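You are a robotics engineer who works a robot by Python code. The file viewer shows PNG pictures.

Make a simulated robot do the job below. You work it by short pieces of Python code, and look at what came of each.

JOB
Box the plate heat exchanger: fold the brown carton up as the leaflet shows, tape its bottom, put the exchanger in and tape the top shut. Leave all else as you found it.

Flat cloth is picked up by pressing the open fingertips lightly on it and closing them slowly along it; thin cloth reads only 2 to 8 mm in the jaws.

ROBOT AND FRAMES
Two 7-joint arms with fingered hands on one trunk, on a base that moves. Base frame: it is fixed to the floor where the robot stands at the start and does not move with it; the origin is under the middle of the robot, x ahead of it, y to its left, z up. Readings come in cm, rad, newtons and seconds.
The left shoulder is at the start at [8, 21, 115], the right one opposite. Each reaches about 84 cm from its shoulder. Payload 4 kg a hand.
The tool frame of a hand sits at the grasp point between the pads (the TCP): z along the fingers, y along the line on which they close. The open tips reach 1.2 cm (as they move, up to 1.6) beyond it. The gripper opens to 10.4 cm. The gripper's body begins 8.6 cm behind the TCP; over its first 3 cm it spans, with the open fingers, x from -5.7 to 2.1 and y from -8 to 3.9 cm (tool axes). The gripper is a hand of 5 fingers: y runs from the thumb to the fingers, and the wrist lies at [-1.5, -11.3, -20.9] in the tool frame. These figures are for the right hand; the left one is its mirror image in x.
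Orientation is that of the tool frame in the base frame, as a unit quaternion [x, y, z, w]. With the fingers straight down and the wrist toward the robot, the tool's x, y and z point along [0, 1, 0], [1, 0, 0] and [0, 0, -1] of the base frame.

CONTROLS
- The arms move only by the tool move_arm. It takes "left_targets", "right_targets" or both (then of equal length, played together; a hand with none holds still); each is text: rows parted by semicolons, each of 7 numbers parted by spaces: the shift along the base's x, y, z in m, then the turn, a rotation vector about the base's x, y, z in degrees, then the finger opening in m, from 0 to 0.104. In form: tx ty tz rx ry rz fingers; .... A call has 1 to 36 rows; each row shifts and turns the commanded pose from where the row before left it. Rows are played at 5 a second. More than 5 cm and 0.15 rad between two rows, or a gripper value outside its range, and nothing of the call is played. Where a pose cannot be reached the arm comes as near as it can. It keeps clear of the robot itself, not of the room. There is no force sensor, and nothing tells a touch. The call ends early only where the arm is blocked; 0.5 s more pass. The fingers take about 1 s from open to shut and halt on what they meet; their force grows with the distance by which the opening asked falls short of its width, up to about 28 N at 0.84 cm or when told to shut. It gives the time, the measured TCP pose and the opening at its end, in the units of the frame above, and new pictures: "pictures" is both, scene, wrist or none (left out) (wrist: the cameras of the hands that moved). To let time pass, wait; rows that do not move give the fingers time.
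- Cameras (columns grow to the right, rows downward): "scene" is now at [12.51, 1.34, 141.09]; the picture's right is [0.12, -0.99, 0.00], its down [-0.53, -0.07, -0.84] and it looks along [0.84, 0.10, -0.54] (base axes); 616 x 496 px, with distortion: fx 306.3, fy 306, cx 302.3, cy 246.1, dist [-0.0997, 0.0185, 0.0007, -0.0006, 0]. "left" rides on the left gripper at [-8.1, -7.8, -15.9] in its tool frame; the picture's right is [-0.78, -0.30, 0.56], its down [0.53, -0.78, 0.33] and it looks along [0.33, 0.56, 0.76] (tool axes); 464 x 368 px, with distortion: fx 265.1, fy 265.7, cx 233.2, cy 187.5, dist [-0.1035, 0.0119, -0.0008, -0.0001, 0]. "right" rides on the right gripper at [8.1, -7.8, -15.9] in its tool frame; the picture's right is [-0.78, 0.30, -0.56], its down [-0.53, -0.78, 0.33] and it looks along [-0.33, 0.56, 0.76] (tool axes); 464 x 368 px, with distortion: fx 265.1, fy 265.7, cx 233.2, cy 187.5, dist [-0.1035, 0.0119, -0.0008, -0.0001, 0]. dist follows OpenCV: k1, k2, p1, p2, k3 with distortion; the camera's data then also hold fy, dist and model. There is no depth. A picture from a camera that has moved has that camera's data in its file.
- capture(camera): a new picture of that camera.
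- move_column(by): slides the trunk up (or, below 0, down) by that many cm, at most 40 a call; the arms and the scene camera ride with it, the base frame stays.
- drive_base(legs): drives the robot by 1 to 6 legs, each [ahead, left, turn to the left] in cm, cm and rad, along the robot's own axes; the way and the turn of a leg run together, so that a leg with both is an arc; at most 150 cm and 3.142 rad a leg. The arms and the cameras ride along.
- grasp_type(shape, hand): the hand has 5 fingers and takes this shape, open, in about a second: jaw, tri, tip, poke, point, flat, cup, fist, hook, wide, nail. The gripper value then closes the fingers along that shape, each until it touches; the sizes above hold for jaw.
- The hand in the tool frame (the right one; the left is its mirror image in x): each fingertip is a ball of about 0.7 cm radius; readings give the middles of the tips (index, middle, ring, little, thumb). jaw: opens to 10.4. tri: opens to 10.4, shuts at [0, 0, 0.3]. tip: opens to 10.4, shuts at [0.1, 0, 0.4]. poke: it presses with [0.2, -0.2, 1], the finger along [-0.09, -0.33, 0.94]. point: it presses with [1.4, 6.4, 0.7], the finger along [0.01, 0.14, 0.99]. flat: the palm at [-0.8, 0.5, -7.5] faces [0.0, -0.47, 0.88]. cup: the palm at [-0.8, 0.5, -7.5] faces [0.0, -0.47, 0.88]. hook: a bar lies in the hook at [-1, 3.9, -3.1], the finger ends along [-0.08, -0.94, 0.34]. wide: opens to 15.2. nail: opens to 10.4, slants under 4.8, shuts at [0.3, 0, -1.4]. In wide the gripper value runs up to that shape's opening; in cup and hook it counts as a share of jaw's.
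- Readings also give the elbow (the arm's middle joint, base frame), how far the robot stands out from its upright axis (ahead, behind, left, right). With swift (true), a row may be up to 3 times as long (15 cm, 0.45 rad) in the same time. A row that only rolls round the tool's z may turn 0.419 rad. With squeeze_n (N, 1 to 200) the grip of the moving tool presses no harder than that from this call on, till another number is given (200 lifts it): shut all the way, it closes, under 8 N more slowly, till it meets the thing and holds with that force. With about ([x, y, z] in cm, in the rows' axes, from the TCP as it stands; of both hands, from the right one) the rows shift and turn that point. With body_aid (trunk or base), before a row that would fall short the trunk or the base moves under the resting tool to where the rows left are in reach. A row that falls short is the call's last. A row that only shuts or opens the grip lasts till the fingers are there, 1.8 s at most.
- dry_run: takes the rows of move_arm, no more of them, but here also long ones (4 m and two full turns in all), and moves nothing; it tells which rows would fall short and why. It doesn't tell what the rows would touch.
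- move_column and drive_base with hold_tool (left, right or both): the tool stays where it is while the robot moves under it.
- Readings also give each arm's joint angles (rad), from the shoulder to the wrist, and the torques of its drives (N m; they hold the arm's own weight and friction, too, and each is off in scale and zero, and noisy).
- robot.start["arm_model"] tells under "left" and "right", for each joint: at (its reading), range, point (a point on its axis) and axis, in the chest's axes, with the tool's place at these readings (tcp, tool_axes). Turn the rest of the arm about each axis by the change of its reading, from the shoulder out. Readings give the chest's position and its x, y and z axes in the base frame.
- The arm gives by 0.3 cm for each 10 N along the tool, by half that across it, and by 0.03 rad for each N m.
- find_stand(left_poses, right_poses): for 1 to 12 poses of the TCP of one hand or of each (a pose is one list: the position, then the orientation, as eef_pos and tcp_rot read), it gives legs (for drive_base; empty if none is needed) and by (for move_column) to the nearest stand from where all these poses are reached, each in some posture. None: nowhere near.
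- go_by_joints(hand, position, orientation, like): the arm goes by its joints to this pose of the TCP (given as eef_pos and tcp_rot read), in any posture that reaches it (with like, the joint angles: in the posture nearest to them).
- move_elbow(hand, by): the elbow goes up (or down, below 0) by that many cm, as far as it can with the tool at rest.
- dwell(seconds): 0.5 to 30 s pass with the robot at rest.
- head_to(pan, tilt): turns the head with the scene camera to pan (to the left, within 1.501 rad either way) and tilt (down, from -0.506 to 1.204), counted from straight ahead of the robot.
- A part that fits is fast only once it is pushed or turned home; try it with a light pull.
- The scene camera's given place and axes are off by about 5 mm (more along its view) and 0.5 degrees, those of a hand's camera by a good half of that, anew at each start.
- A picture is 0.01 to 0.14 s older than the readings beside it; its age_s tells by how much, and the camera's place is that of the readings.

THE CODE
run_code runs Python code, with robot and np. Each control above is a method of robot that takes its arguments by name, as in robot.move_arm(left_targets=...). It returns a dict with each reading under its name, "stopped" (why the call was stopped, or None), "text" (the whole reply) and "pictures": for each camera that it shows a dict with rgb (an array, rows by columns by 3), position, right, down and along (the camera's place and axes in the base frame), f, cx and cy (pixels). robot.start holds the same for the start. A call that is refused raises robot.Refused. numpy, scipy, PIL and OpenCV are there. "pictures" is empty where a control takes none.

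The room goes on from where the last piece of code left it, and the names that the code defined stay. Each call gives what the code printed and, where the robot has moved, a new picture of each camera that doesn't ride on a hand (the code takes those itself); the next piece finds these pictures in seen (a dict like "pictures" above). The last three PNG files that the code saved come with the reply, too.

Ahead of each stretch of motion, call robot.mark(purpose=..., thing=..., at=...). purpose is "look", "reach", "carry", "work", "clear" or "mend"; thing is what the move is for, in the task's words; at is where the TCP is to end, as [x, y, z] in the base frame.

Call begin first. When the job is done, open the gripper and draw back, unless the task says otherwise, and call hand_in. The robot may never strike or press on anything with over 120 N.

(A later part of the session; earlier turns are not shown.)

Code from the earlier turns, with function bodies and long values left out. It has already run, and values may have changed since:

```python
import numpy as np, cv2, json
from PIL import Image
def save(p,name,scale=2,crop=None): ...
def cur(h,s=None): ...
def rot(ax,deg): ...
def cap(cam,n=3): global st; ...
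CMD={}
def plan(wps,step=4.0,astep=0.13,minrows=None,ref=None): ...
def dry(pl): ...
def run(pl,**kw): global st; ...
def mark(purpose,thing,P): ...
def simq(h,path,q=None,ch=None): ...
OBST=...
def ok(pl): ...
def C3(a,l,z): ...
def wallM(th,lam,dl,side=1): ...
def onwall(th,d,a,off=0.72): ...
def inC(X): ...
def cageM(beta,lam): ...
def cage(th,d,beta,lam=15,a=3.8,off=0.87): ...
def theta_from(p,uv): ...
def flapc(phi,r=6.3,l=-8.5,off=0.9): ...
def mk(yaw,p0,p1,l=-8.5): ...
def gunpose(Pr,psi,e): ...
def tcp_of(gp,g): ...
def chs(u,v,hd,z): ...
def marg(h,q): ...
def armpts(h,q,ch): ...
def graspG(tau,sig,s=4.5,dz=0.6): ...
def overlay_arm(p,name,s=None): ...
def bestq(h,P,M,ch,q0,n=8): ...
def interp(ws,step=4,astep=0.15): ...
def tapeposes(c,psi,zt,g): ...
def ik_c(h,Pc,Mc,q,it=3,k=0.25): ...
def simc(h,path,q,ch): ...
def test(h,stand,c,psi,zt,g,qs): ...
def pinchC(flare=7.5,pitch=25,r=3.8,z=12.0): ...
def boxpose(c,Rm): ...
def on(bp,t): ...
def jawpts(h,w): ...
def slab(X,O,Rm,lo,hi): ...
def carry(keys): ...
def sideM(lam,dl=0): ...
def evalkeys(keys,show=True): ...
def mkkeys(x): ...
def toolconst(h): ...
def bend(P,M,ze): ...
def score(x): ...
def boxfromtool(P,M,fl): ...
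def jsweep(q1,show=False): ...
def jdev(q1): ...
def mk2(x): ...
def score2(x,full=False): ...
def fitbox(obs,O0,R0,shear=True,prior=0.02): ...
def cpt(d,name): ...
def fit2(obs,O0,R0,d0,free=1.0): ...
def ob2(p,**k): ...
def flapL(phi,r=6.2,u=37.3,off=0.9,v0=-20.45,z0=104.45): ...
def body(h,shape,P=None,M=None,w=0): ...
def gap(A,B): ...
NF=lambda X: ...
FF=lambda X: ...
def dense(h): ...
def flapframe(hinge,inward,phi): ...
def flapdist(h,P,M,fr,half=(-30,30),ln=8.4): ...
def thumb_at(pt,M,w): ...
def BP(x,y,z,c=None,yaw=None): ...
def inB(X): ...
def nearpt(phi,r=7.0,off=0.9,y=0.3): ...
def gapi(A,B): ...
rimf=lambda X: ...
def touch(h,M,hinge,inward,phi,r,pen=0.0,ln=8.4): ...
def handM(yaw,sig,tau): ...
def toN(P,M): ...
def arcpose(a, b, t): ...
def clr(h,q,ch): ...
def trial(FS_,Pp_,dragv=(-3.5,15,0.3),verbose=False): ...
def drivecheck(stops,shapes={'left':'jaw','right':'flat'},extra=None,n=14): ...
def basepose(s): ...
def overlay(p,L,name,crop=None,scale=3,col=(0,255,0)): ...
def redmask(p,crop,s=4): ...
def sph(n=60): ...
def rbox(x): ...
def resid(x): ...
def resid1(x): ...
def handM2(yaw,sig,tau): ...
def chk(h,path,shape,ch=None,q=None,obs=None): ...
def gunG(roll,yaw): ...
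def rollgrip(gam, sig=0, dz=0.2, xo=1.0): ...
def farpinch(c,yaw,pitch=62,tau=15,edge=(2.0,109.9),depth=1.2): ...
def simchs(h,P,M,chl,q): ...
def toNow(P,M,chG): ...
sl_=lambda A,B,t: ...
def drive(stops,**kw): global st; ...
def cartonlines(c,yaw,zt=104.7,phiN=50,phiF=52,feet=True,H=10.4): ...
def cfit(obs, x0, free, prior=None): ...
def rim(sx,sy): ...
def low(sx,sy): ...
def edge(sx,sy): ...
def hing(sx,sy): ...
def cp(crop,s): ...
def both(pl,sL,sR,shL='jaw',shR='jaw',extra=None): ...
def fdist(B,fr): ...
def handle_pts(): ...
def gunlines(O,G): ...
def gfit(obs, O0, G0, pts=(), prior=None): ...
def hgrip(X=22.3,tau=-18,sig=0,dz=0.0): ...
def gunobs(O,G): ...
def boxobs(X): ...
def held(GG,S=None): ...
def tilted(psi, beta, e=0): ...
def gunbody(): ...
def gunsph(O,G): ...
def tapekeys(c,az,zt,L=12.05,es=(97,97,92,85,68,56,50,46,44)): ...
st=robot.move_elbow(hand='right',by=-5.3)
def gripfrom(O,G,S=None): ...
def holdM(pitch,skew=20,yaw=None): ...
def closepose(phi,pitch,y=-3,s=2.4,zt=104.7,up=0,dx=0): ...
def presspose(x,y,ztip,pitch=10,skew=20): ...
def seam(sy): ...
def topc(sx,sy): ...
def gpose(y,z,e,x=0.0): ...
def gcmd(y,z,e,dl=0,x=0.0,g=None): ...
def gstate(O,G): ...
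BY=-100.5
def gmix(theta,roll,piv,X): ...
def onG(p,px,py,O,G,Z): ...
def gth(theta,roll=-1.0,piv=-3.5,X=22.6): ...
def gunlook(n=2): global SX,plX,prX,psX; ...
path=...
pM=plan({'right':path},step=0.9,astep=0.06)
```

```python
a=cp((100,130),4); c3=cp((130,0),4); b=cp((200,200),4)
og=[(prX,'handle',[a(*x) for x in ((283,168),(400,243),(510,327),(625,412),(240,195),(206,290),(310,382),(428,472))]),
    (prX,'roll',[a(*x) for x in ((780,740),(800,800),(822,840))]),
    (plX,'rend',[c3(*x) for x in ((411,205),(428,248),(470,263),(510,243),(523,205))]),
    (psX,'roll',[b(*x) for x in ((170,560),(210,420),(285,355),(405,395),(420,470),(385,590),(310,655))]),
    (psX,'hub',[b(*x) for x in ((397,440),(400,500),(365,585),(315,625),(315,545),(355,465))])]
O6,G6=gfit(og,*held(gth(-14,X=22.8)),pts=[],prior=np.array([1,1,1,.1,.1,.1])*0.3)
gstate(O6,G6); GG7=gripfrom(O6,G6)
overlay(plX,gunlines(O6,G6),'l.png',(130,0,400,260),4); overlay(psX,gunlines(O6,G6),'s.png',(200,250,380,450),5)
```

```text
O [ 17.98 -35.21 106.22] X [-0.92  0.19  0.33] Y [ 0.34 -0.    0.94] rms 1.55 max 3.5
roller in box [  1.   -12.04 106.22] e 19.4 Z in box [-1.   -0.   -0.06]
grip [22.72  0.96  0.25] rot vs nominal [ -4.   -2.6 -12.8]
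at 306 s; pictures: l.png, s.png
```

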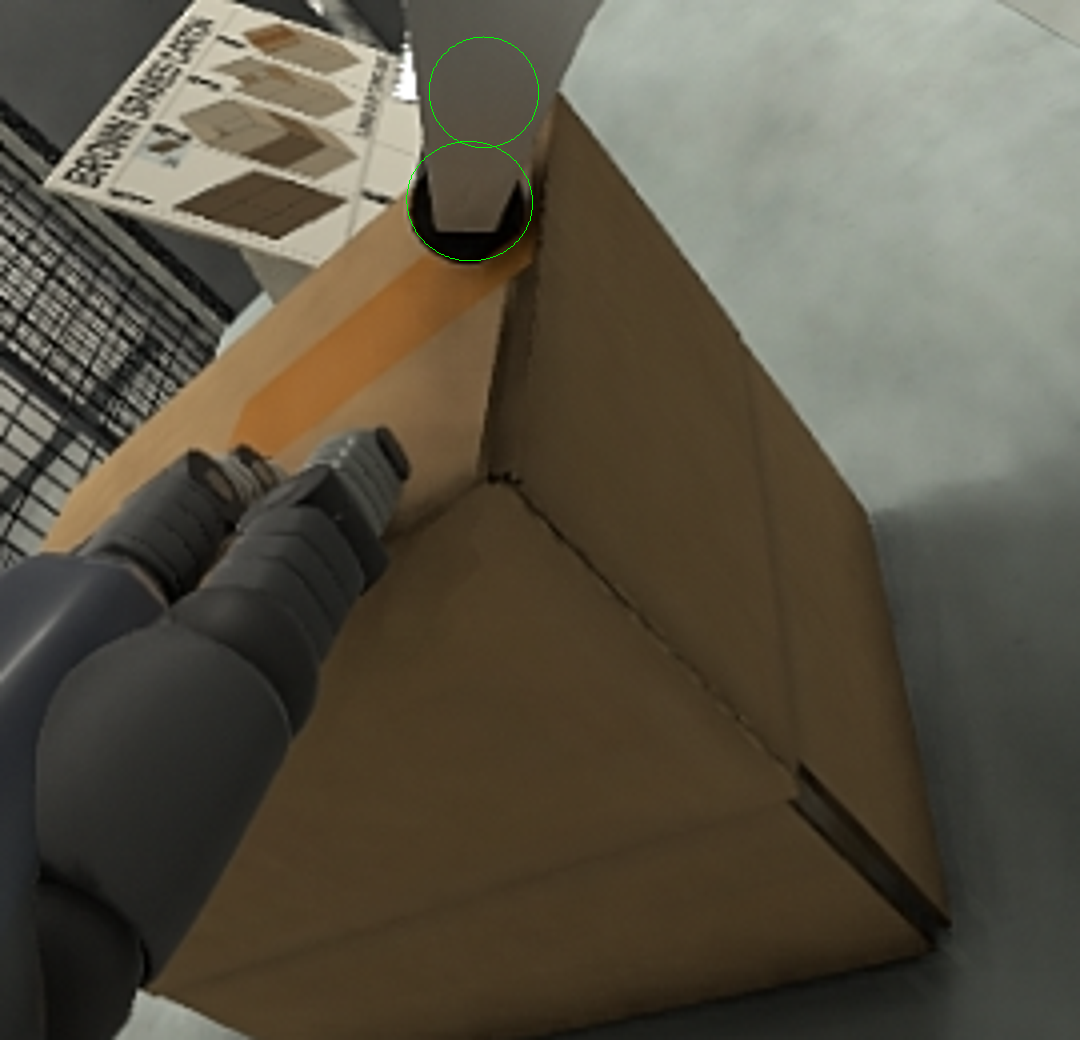

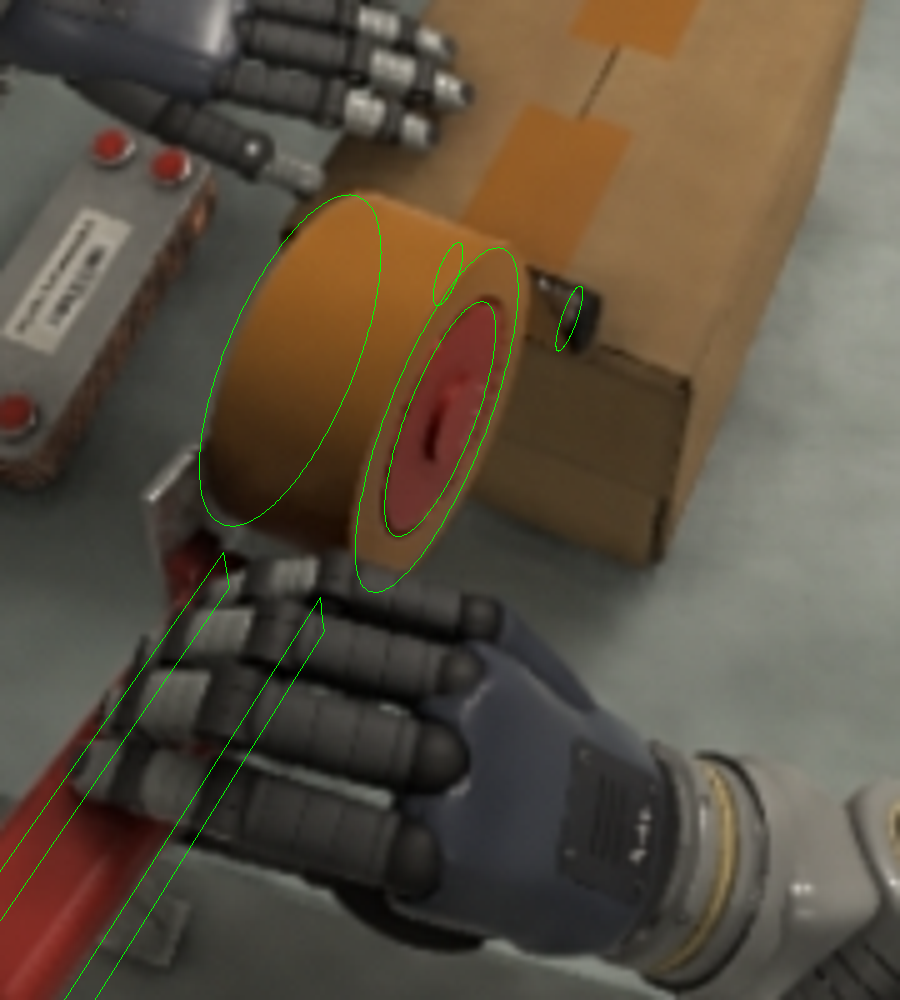

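```python
path=[gcmd(-12.9,105.8,20,x=0.4,g=GG7),gcmd(-13.2,105.0,20,x=0.2,g=GG7),gcmd(-12.85,104.2,20,x=0.1,g=GG7),gcmd(-12.75,103.4,20,x=0.1,g=GG7)]
pM=plan({'right':path},step=0.8,astep=0.04)
if ok(pM):
    mark('work','tape',pM['right'][-1][0]); run(pM); gunlook()
    overlay(prX,gunlines(*held(GG7)),'r.png',(100,130,380,368),4); overlay(plX,gunlines(*held(GG7)),'l.png',(130,0,400,260),4); save(psX,'s.png',4,(200,200,420,420))
```

```text
dry [8] every row is in reach
right fingertips at the last pose, as now bent (base frame): [[57.0, 7.0, 113.6], [58.5, 7.5, 113.3], [60.1, 7.9, 113.1], [61.9, 7.5, 113.3], [57.2, 7.2, 110.4]]
right tcp [ -3.3  -29.94 112.05] err [-0.11  0.18 -0.02] rot [-0.14  0.    0.02] w 1.31 elbow [-24.12 -65.46 109.37] q [0.262, -0.623, -0.443, 1.737, 2.124, -1.48, -2.222]
[[0.78, 1.4, 0.44], [-1.14, 1.3, 0.23], [-2.66, 1.1, 0.06], [-4.16, 1.2, -1.24], [0.0, -1.73, 0.3]] [-0.38, -2.5, -1.46, 7.22, 1.07, -0.9, -0.05]
at 308 s; pictures: scene, r.png, l.png, s.png
```

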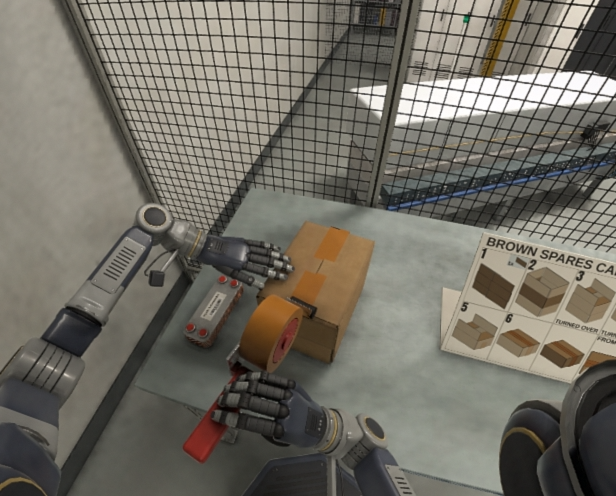

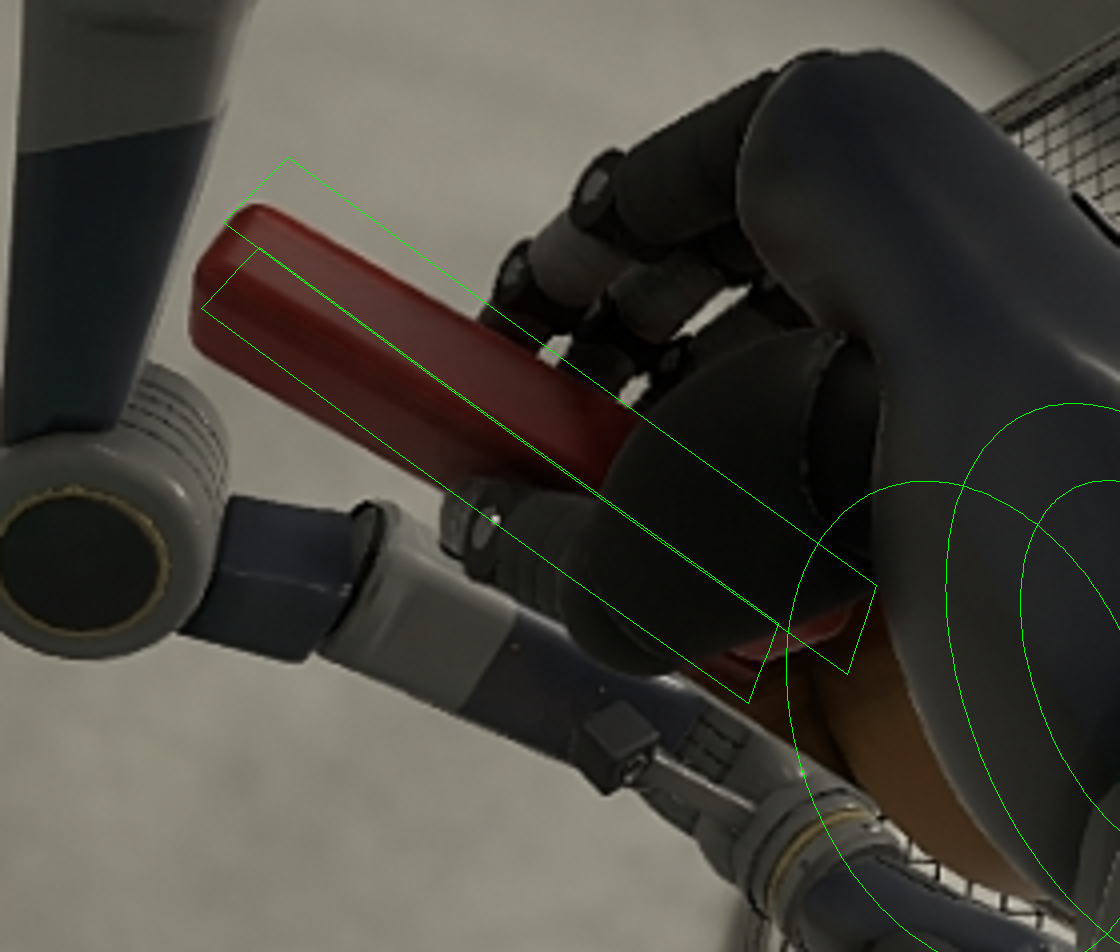

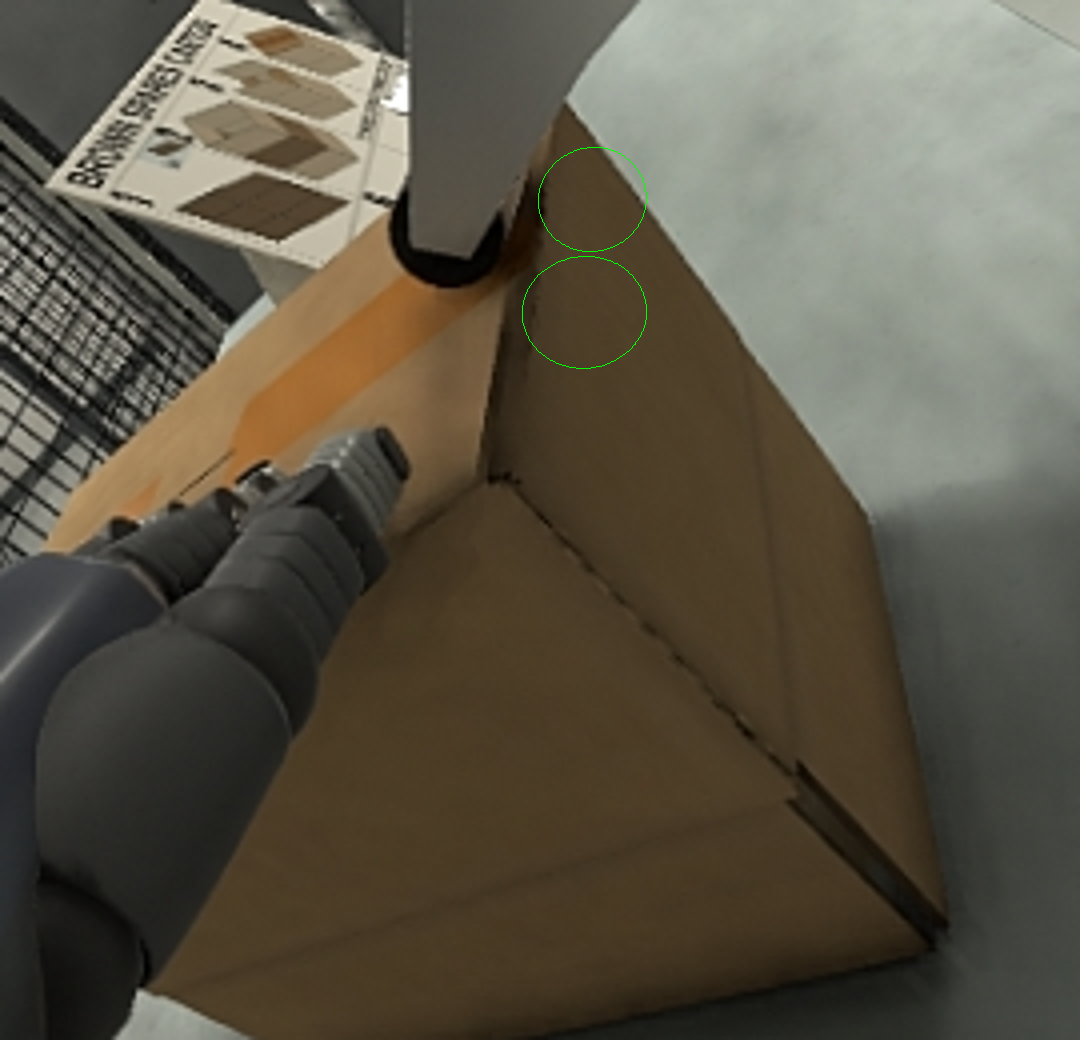

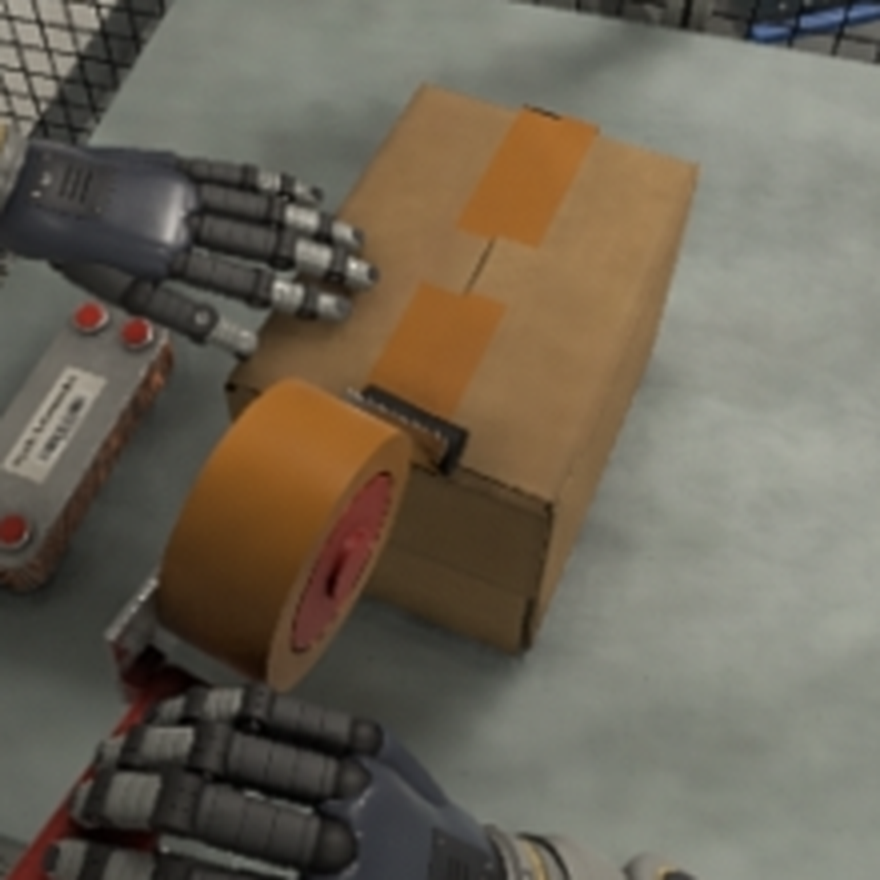

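```python
print(inB(cur('right')[0]))
path=[gcmd(-13.7,103.9,20,x=0.1,g=GG7),gcmd(-14.2,104.0,20,x=0.1,g=GG7)]
pM=plan({'right':path},step=0.7,astep=0.04)
if ok(pM):
    mark('work','tape',pM['right'][-1][0]); run(pM); gunlook(); print(inB(cur('right')[0]))
    overlay(prX,gunlines(*held(GG7)),'r.png',(100,130,380,368),4); overlay(plX,gunlines(*held(GG7)),'l.png',(130,0,400,260),4); save(psX,'s.png',4,(200,200,420,420))
```

```text
[ -0.31 -33.92 112.05]
dry [3] every row is in reach
right fingertips at the last pose, as now bent (base frame): [[55.2, 6.6, 114.1], [57.0, 7.3, 114.0], [58.6, 7.8, 113.8], [60.5, 7.2, 113.9], [56.0, 7.0, 111.0]]
right tcp [ -4.87 -29.64 112.64] err [-0.26  0.21 -0.03] rot [-0.12  0.16  0.02] w 1.27 elbow [-25.18 -65.72 110.52] q [0.253, -0.668, -0.464, 1.765, 2.108, -1.468, -2.246]
[[0.71, 1.47, 0.34], [-1.13, 1.23, 0.31], [-2.67, 0.88, -0.02], [-4.16, 1.2, -1.24], [0.0, -1.73, 0.3]] [-0.31, -3.57, -1.53, 7.63, 1.05, -0.86, -0.22]
[ -0.31 -35.52 112.64]
at 309 s; pictures: scene, r.png, l.png, s.png
```

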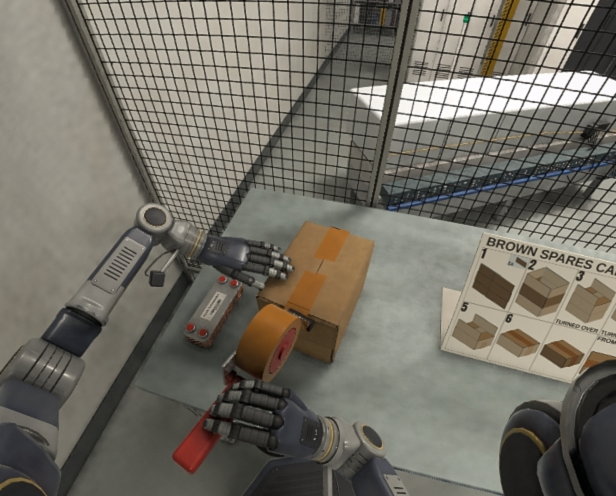

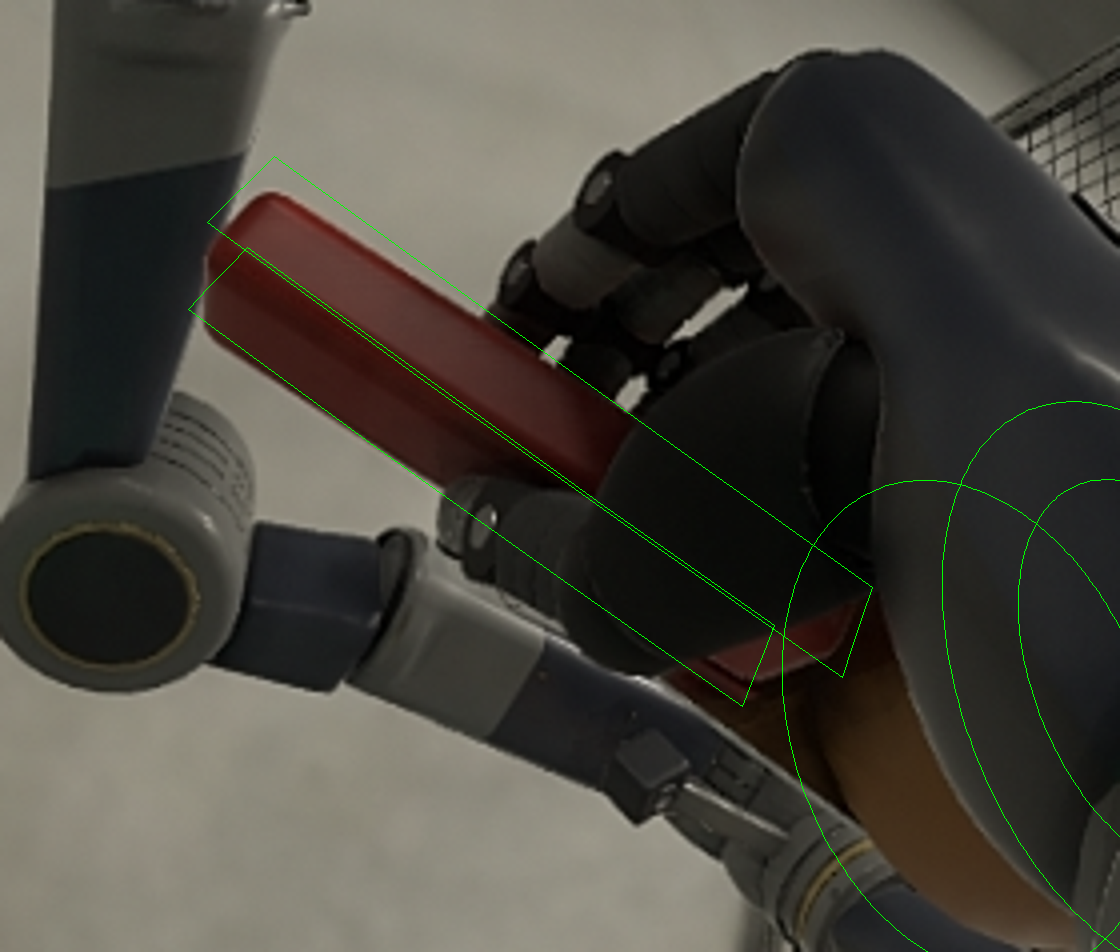

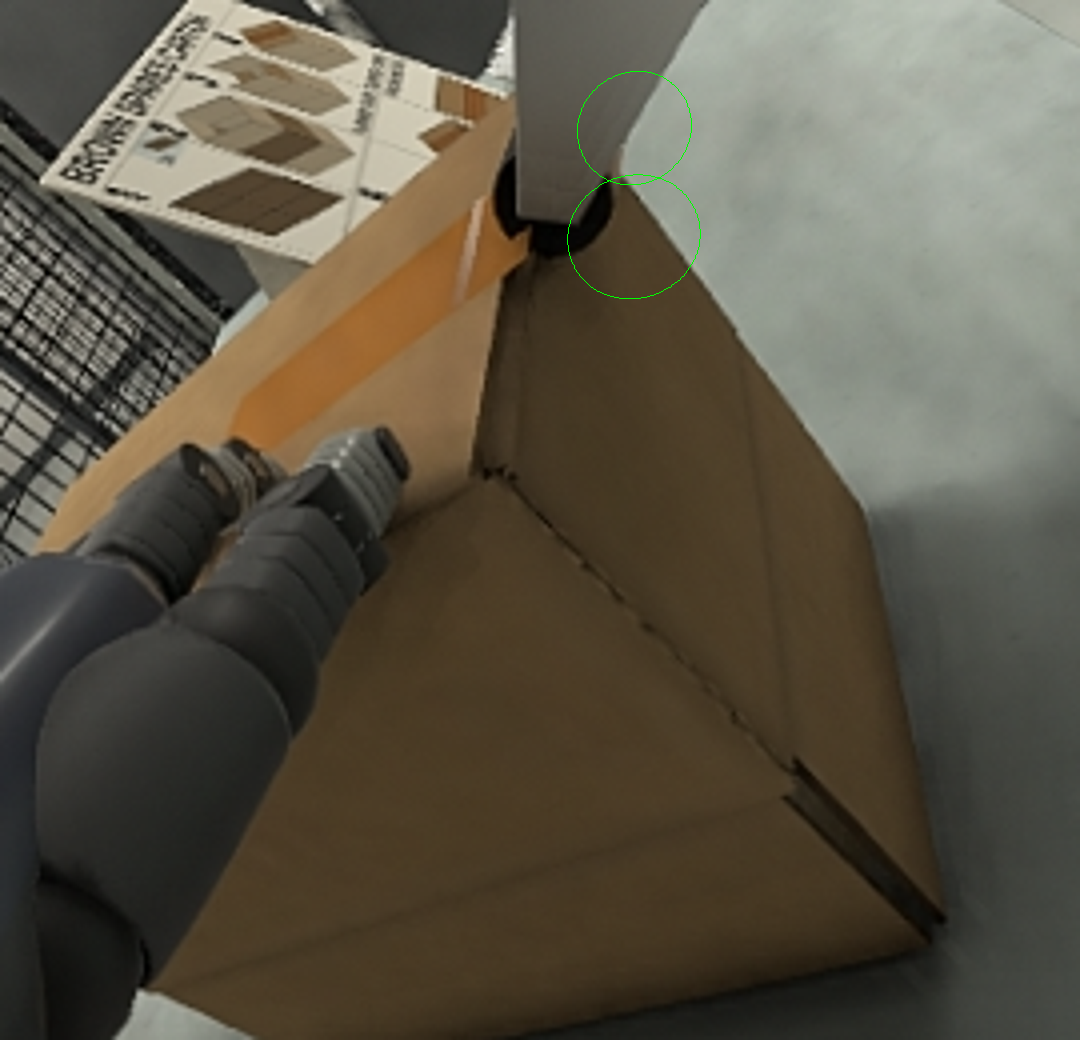

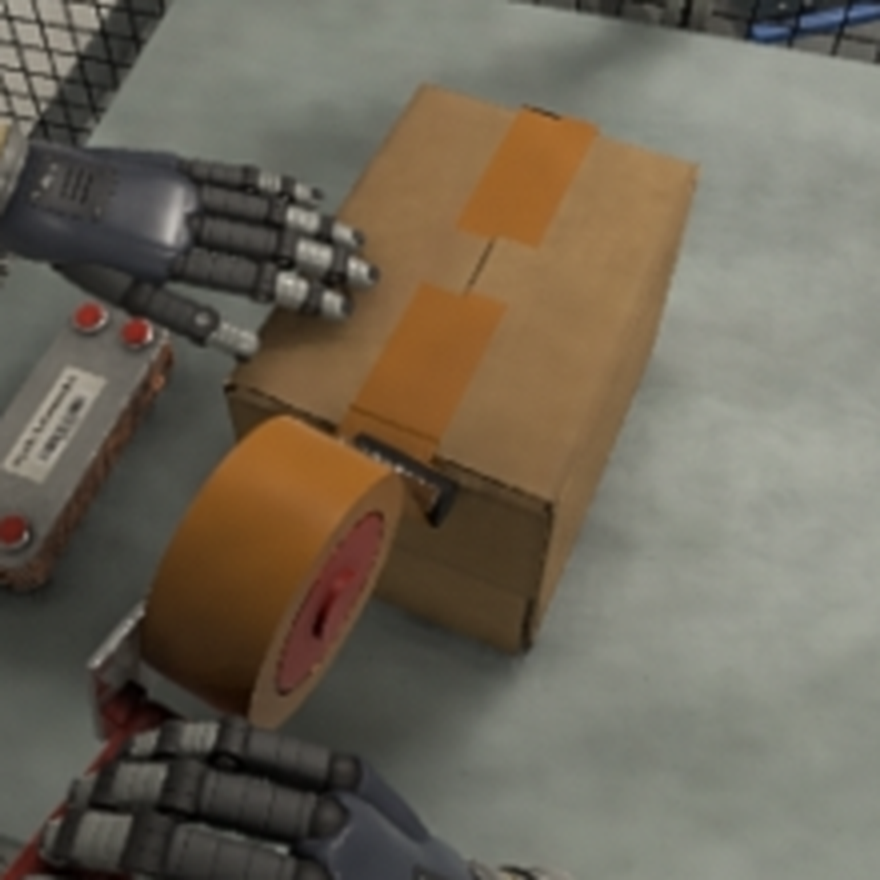

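```python
P0_,M0_=CMD['right']; fy=rot('z',BY)@[0,1,0]; up=np.array([0,0,1.])
path=[(P0_-up*1.0+fy*0.1,M0_,0.0),(P0_-up*1.6+fy*0.95,M0_,0.0),(P0_-up*5.3+fy*1.05,M0_,0.0)]
pM=plan({'right':path},step=0.7,astep=0.04)
if ok(pM):
    mark('work','tape',pM['right'][-1][0]); run(pM); gunlook(); print(inB(cur('right')[0]))
    overlay(prX,gunlines(*held(GG7)),'r.png',(100,130,380,368),4); save(plX,'l.png',4,(130,0,400,260)); save(psX,'s.png',4,(200,200,420,420))
```

```text
dry [10] every row is in reach
right fingertips at the last pose, as now bent (base frame): [[56.4, 6.9, 108.9], [58.0, 7.6, 108.6], [59.6, 7.9, 108.3], [61.5, 7.4, 108.6], [57.0, 7.2, 105.7]]
right tcp [ -3.75 -29.81 107.48] err [-0.18  0.23  0.11] rot [ 0.02 -0.02 -0.14] w 1.26 elbow [-22.78 -64.82 108.71] q [0.288, -0.571, -0.442, 1.55, 2.142, -1.571, -2.325]
[[0.51, 1.59, 0.43], [-1.03, 1.11, 0.32], [-2.72, 0.55, -0.18], [-4.16, 1.2, -1.24], [0.19, -1.72, 0.35]] [-0.38, -1.93, -1.48, 7.17, 0.88, -1.2, -0.27]
[ -0.34 -34.39 107.48]
at 312 s; pictures: scene, r.png, l.png, s.png
```

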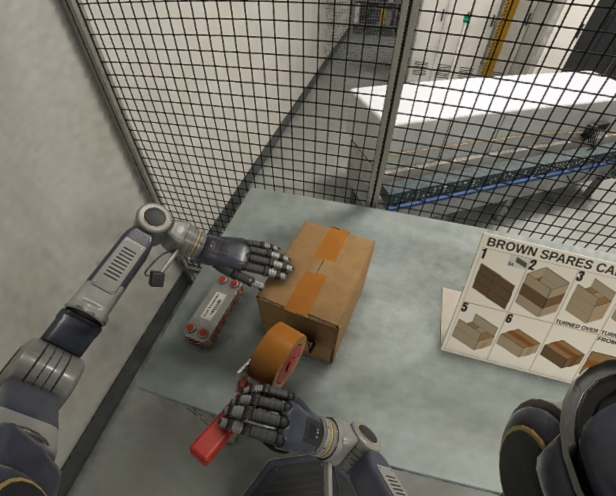

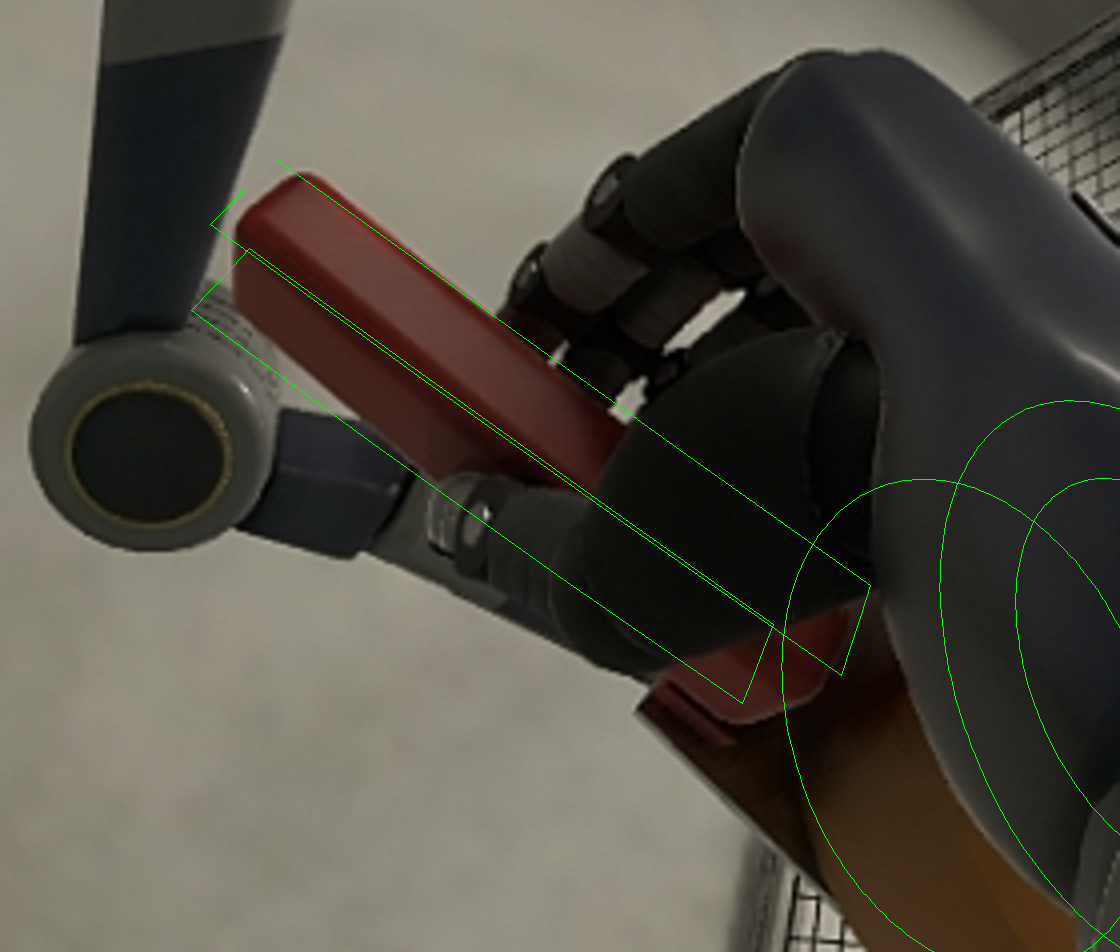

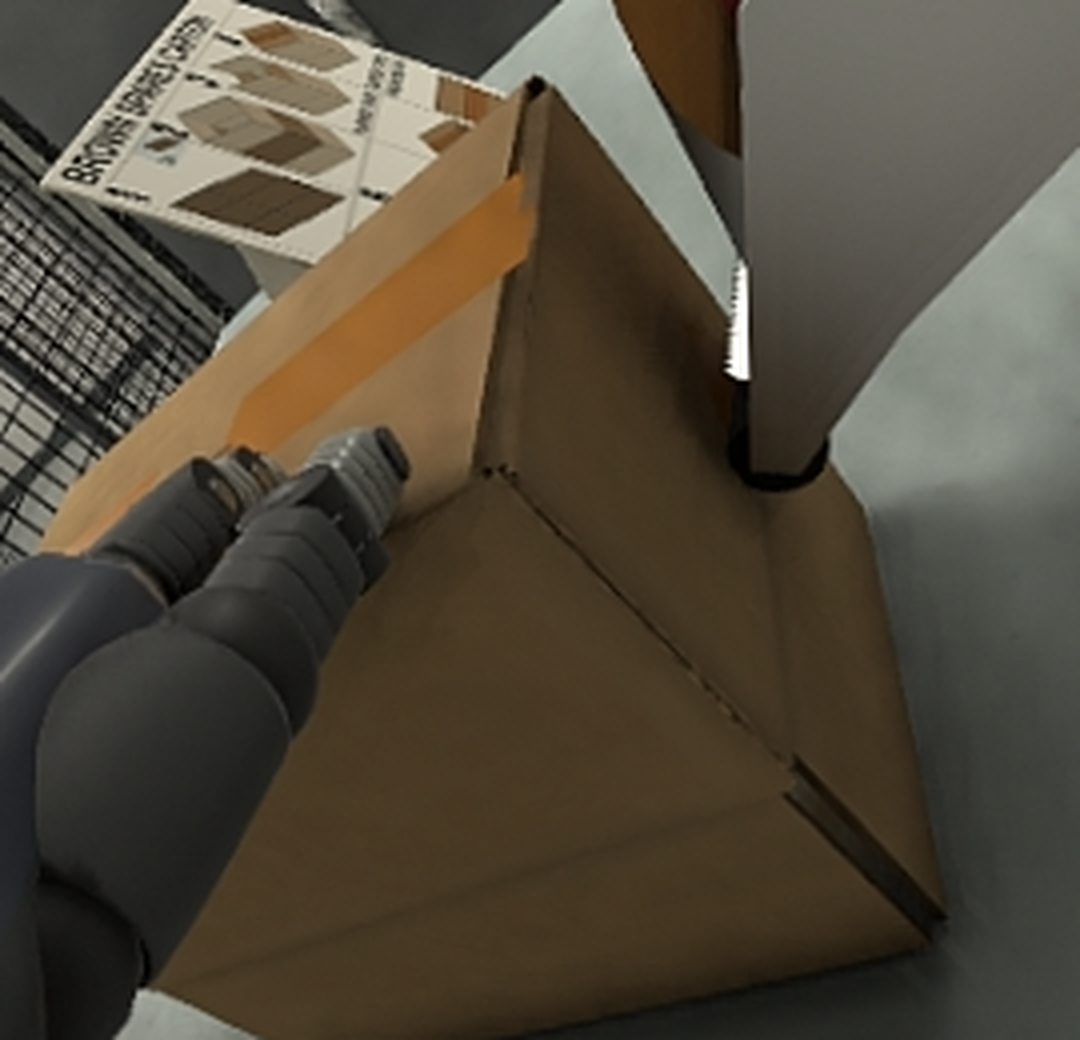

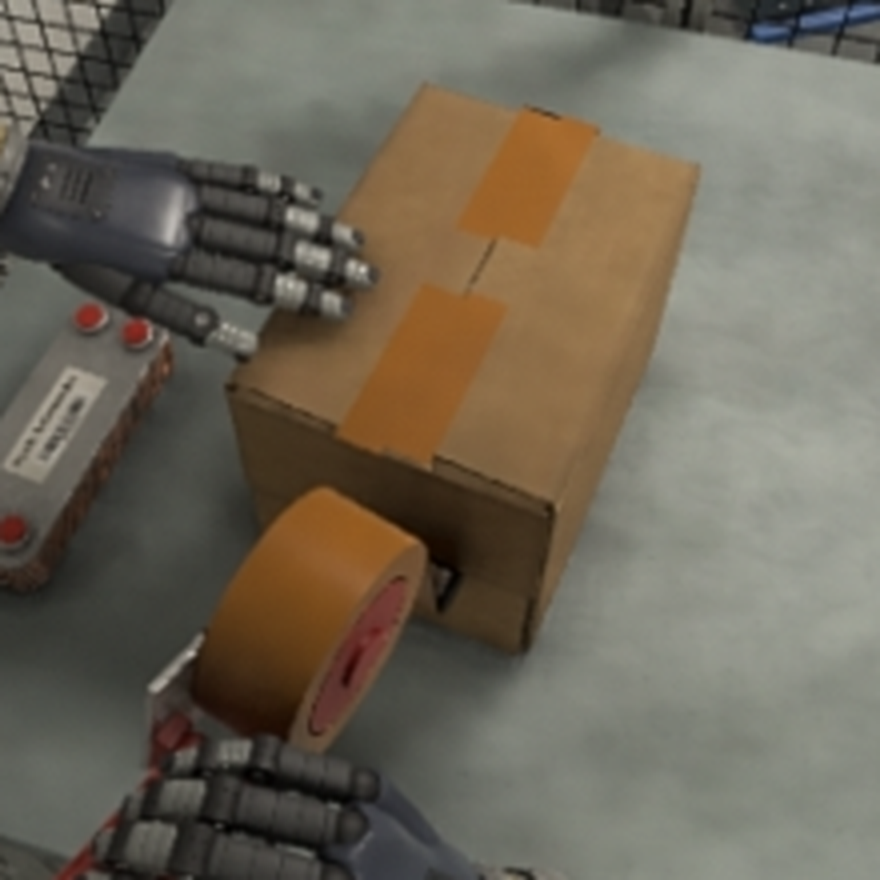

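```python
plY=cap('left',6); psY=cap('scene',6)
def enh(p,name,crop,s,gain=2.2):
    im=Image.fromarray(np.clip(p['rgb'].astype(float)*gain,0,255).astype(np.uint8)).crop(crop); im.resize((int(im.width*s),int(im.height*s)),Image.BICUBIC).save(name)
enh(plY,'l.png',(240,20,370,160),7); enh(psY,'s.png',(260,295,350,375),10,1.9)
a=cp((100,130),4); c3=cp((130,0),4); b=cp((200,200),4)
og=[(prX,'handle',[a(*x) for x in ((303,172),(400,243),(510,330),(625,425),(265,196),(236,290),(330,385),(428,472))]),
    (prX,'roll',[a(*x) for x in ((785,780),(805,850),(830,895))]),
    (plX,'rend',[c3(*x) for x in ((728,450),(745,480),(785,491),(818,475),(830,440))]),
    (psX,'roll',[b(*x) for x in ((195,680),(240,560),(320,488),(420,535),(425,600),(385,690))])]
O6,G6=gfit(og,*held(GG7),pts=[],prior=np.array([1,1,1,.1,.1,.1])*0.3)
gstate(O6,G6); GG8=gripfrom(O6,G6)
```

```text
O [ 15.82 -35.2   96.71] X [-0.87  0.24  0.44] Y [ 0.41 -0.15  0.9 ] rms 2.02 max 5.1
roller in box [  1.39 -14.17  96.71] e 26.0 Z in box [-0.99  0.1   0.04]
grip [22.97  0.82  0.08] rot vs nominal [ -0.5   2.5 -18.6]
at 312 s; pictures: l.png, s.png
```

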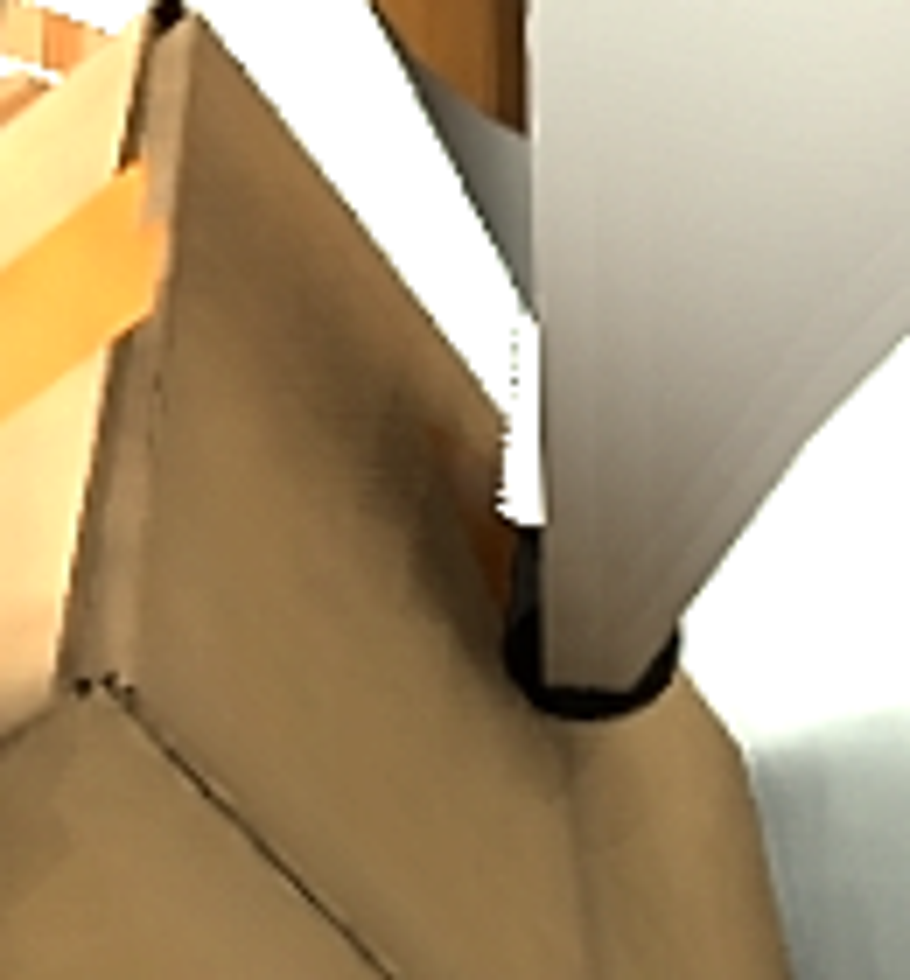

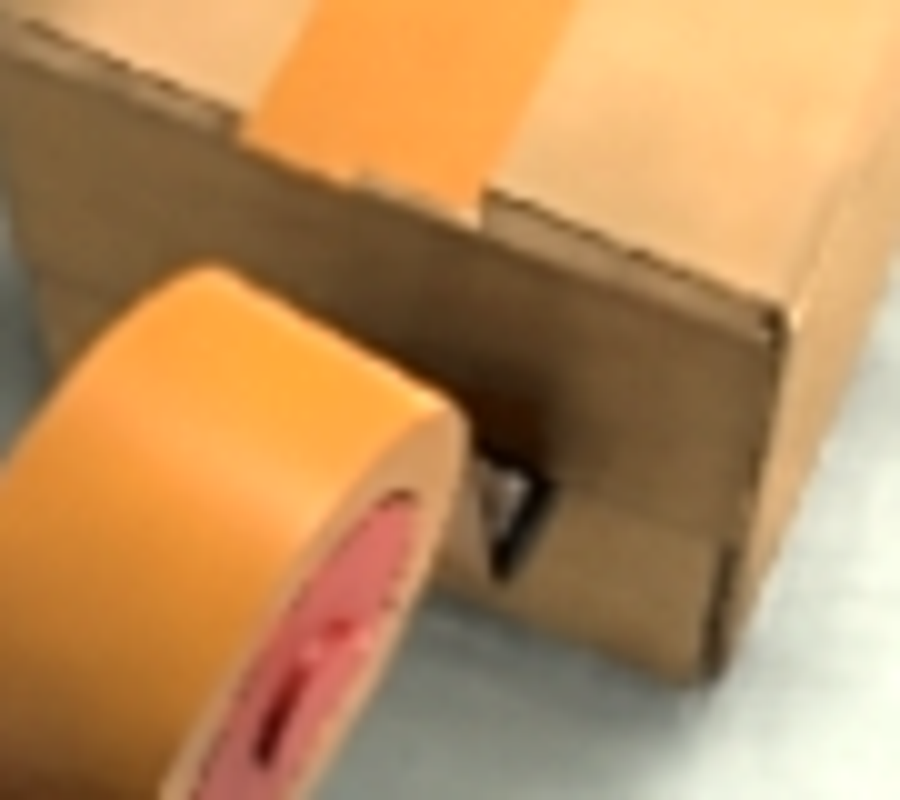

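```python
GG9=gmix(-15.5,-1.5,0.5,22.95); GG9=(np.array([22.95,0.85,0.1]),GG9[1])
O_,G_=held(GG9,CMD['right']); gstate(O_,G_)
path=[gcmd(-14.8,98.5,23,x=0.6,g=GG9),gcmd(-14.6,103.7,9,x=0.1,g=GG9)]
pM=plan({'right':path},step=1.5,astep=0.08); s=chk('right',pM['right'],'jaw')
pT=interp([path[-1][:2],gcmd(-13.0,103.7,9,x=0.1,g=GG9)[:2],gcmd(-13.0,100,13,x=0.1,g=GG9)[:2]],1); s2=simq('right',pT,s[-1][0]); print(s2[-1][0].round(2),s2[-1][3].round(1))
print('table',min((lambda B:(OBST['table'](B[:,:3])-B[:,3]).min())(body('right','jaw',*x,0.02)) for x in pT))
if ok(pM):
    mark('mend','tape',pM['right'][-1][0]); run(pM); gunlook(4); print(inB(cur('right')[0]))
    overlay(prX,gunlines(*held(GG9)),'r.png',(100,130,380,368),4); overlay(plX,gunlines(*held(GG9)),'l.png',(190,0,400,200),5); enh(psX,'s.png',(230,270,370,410),6,1.5)
```

```text
roller in box [  0.95 -13.37  97.71] e 22.8 Z in box [-1.    0.06  0.03]
right {'armbox': 13.3, 'handbox': 12.8, 'armleaf': 30.1, 'handleaf': 29.6, 'lowz': 90.89, 'e': np.float64(0.02), 'marg': 0.44} qend [ 0.21 -0.58 -0.42  1.69  1.97 -1.55 -2.37] elb [-23. -66. 109.]
[ 0.24 -0.51 -0.4   1.57  2.03 -1.59 -2.35] [  1.6 -50.6  95.7]
table 4.7417552326009975
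dry [6] every row is in reach
right fingertips at the last pose, as now bent (base frame): [[53.3, 6.2, 109.5], [54.8, 6.9, 109.5], [56.5, 7.3, 109.4], [58.2, 7.0, 110.4], [54.4, 6.5, 106.3]]
right tcp [ -6.72 -29.34 108.13] err [-0.21  0.31  0.  ] rot [-0.22  0.11  0.08] w 1.26 elbow [-23.   -66.56 108.74] q [0.199, -0.585, -0.417, 1.695, 1.976, -1.538, -2.379]
[[0.51, 1.59, 0.43], [-1.03, 1.11, 0.32], [-2.81, 0.63, -0.23], [-4.16, 1.2, -1.24], [0.19, -1.72, 0.35]] [-0.65, -2.13, -1.06, 7.48, 1.36, -1.08, -0.2]
[ -0.27 -37.4  108.13]
at 314 s; pictures: scene, r.png, l.png, s.png
```

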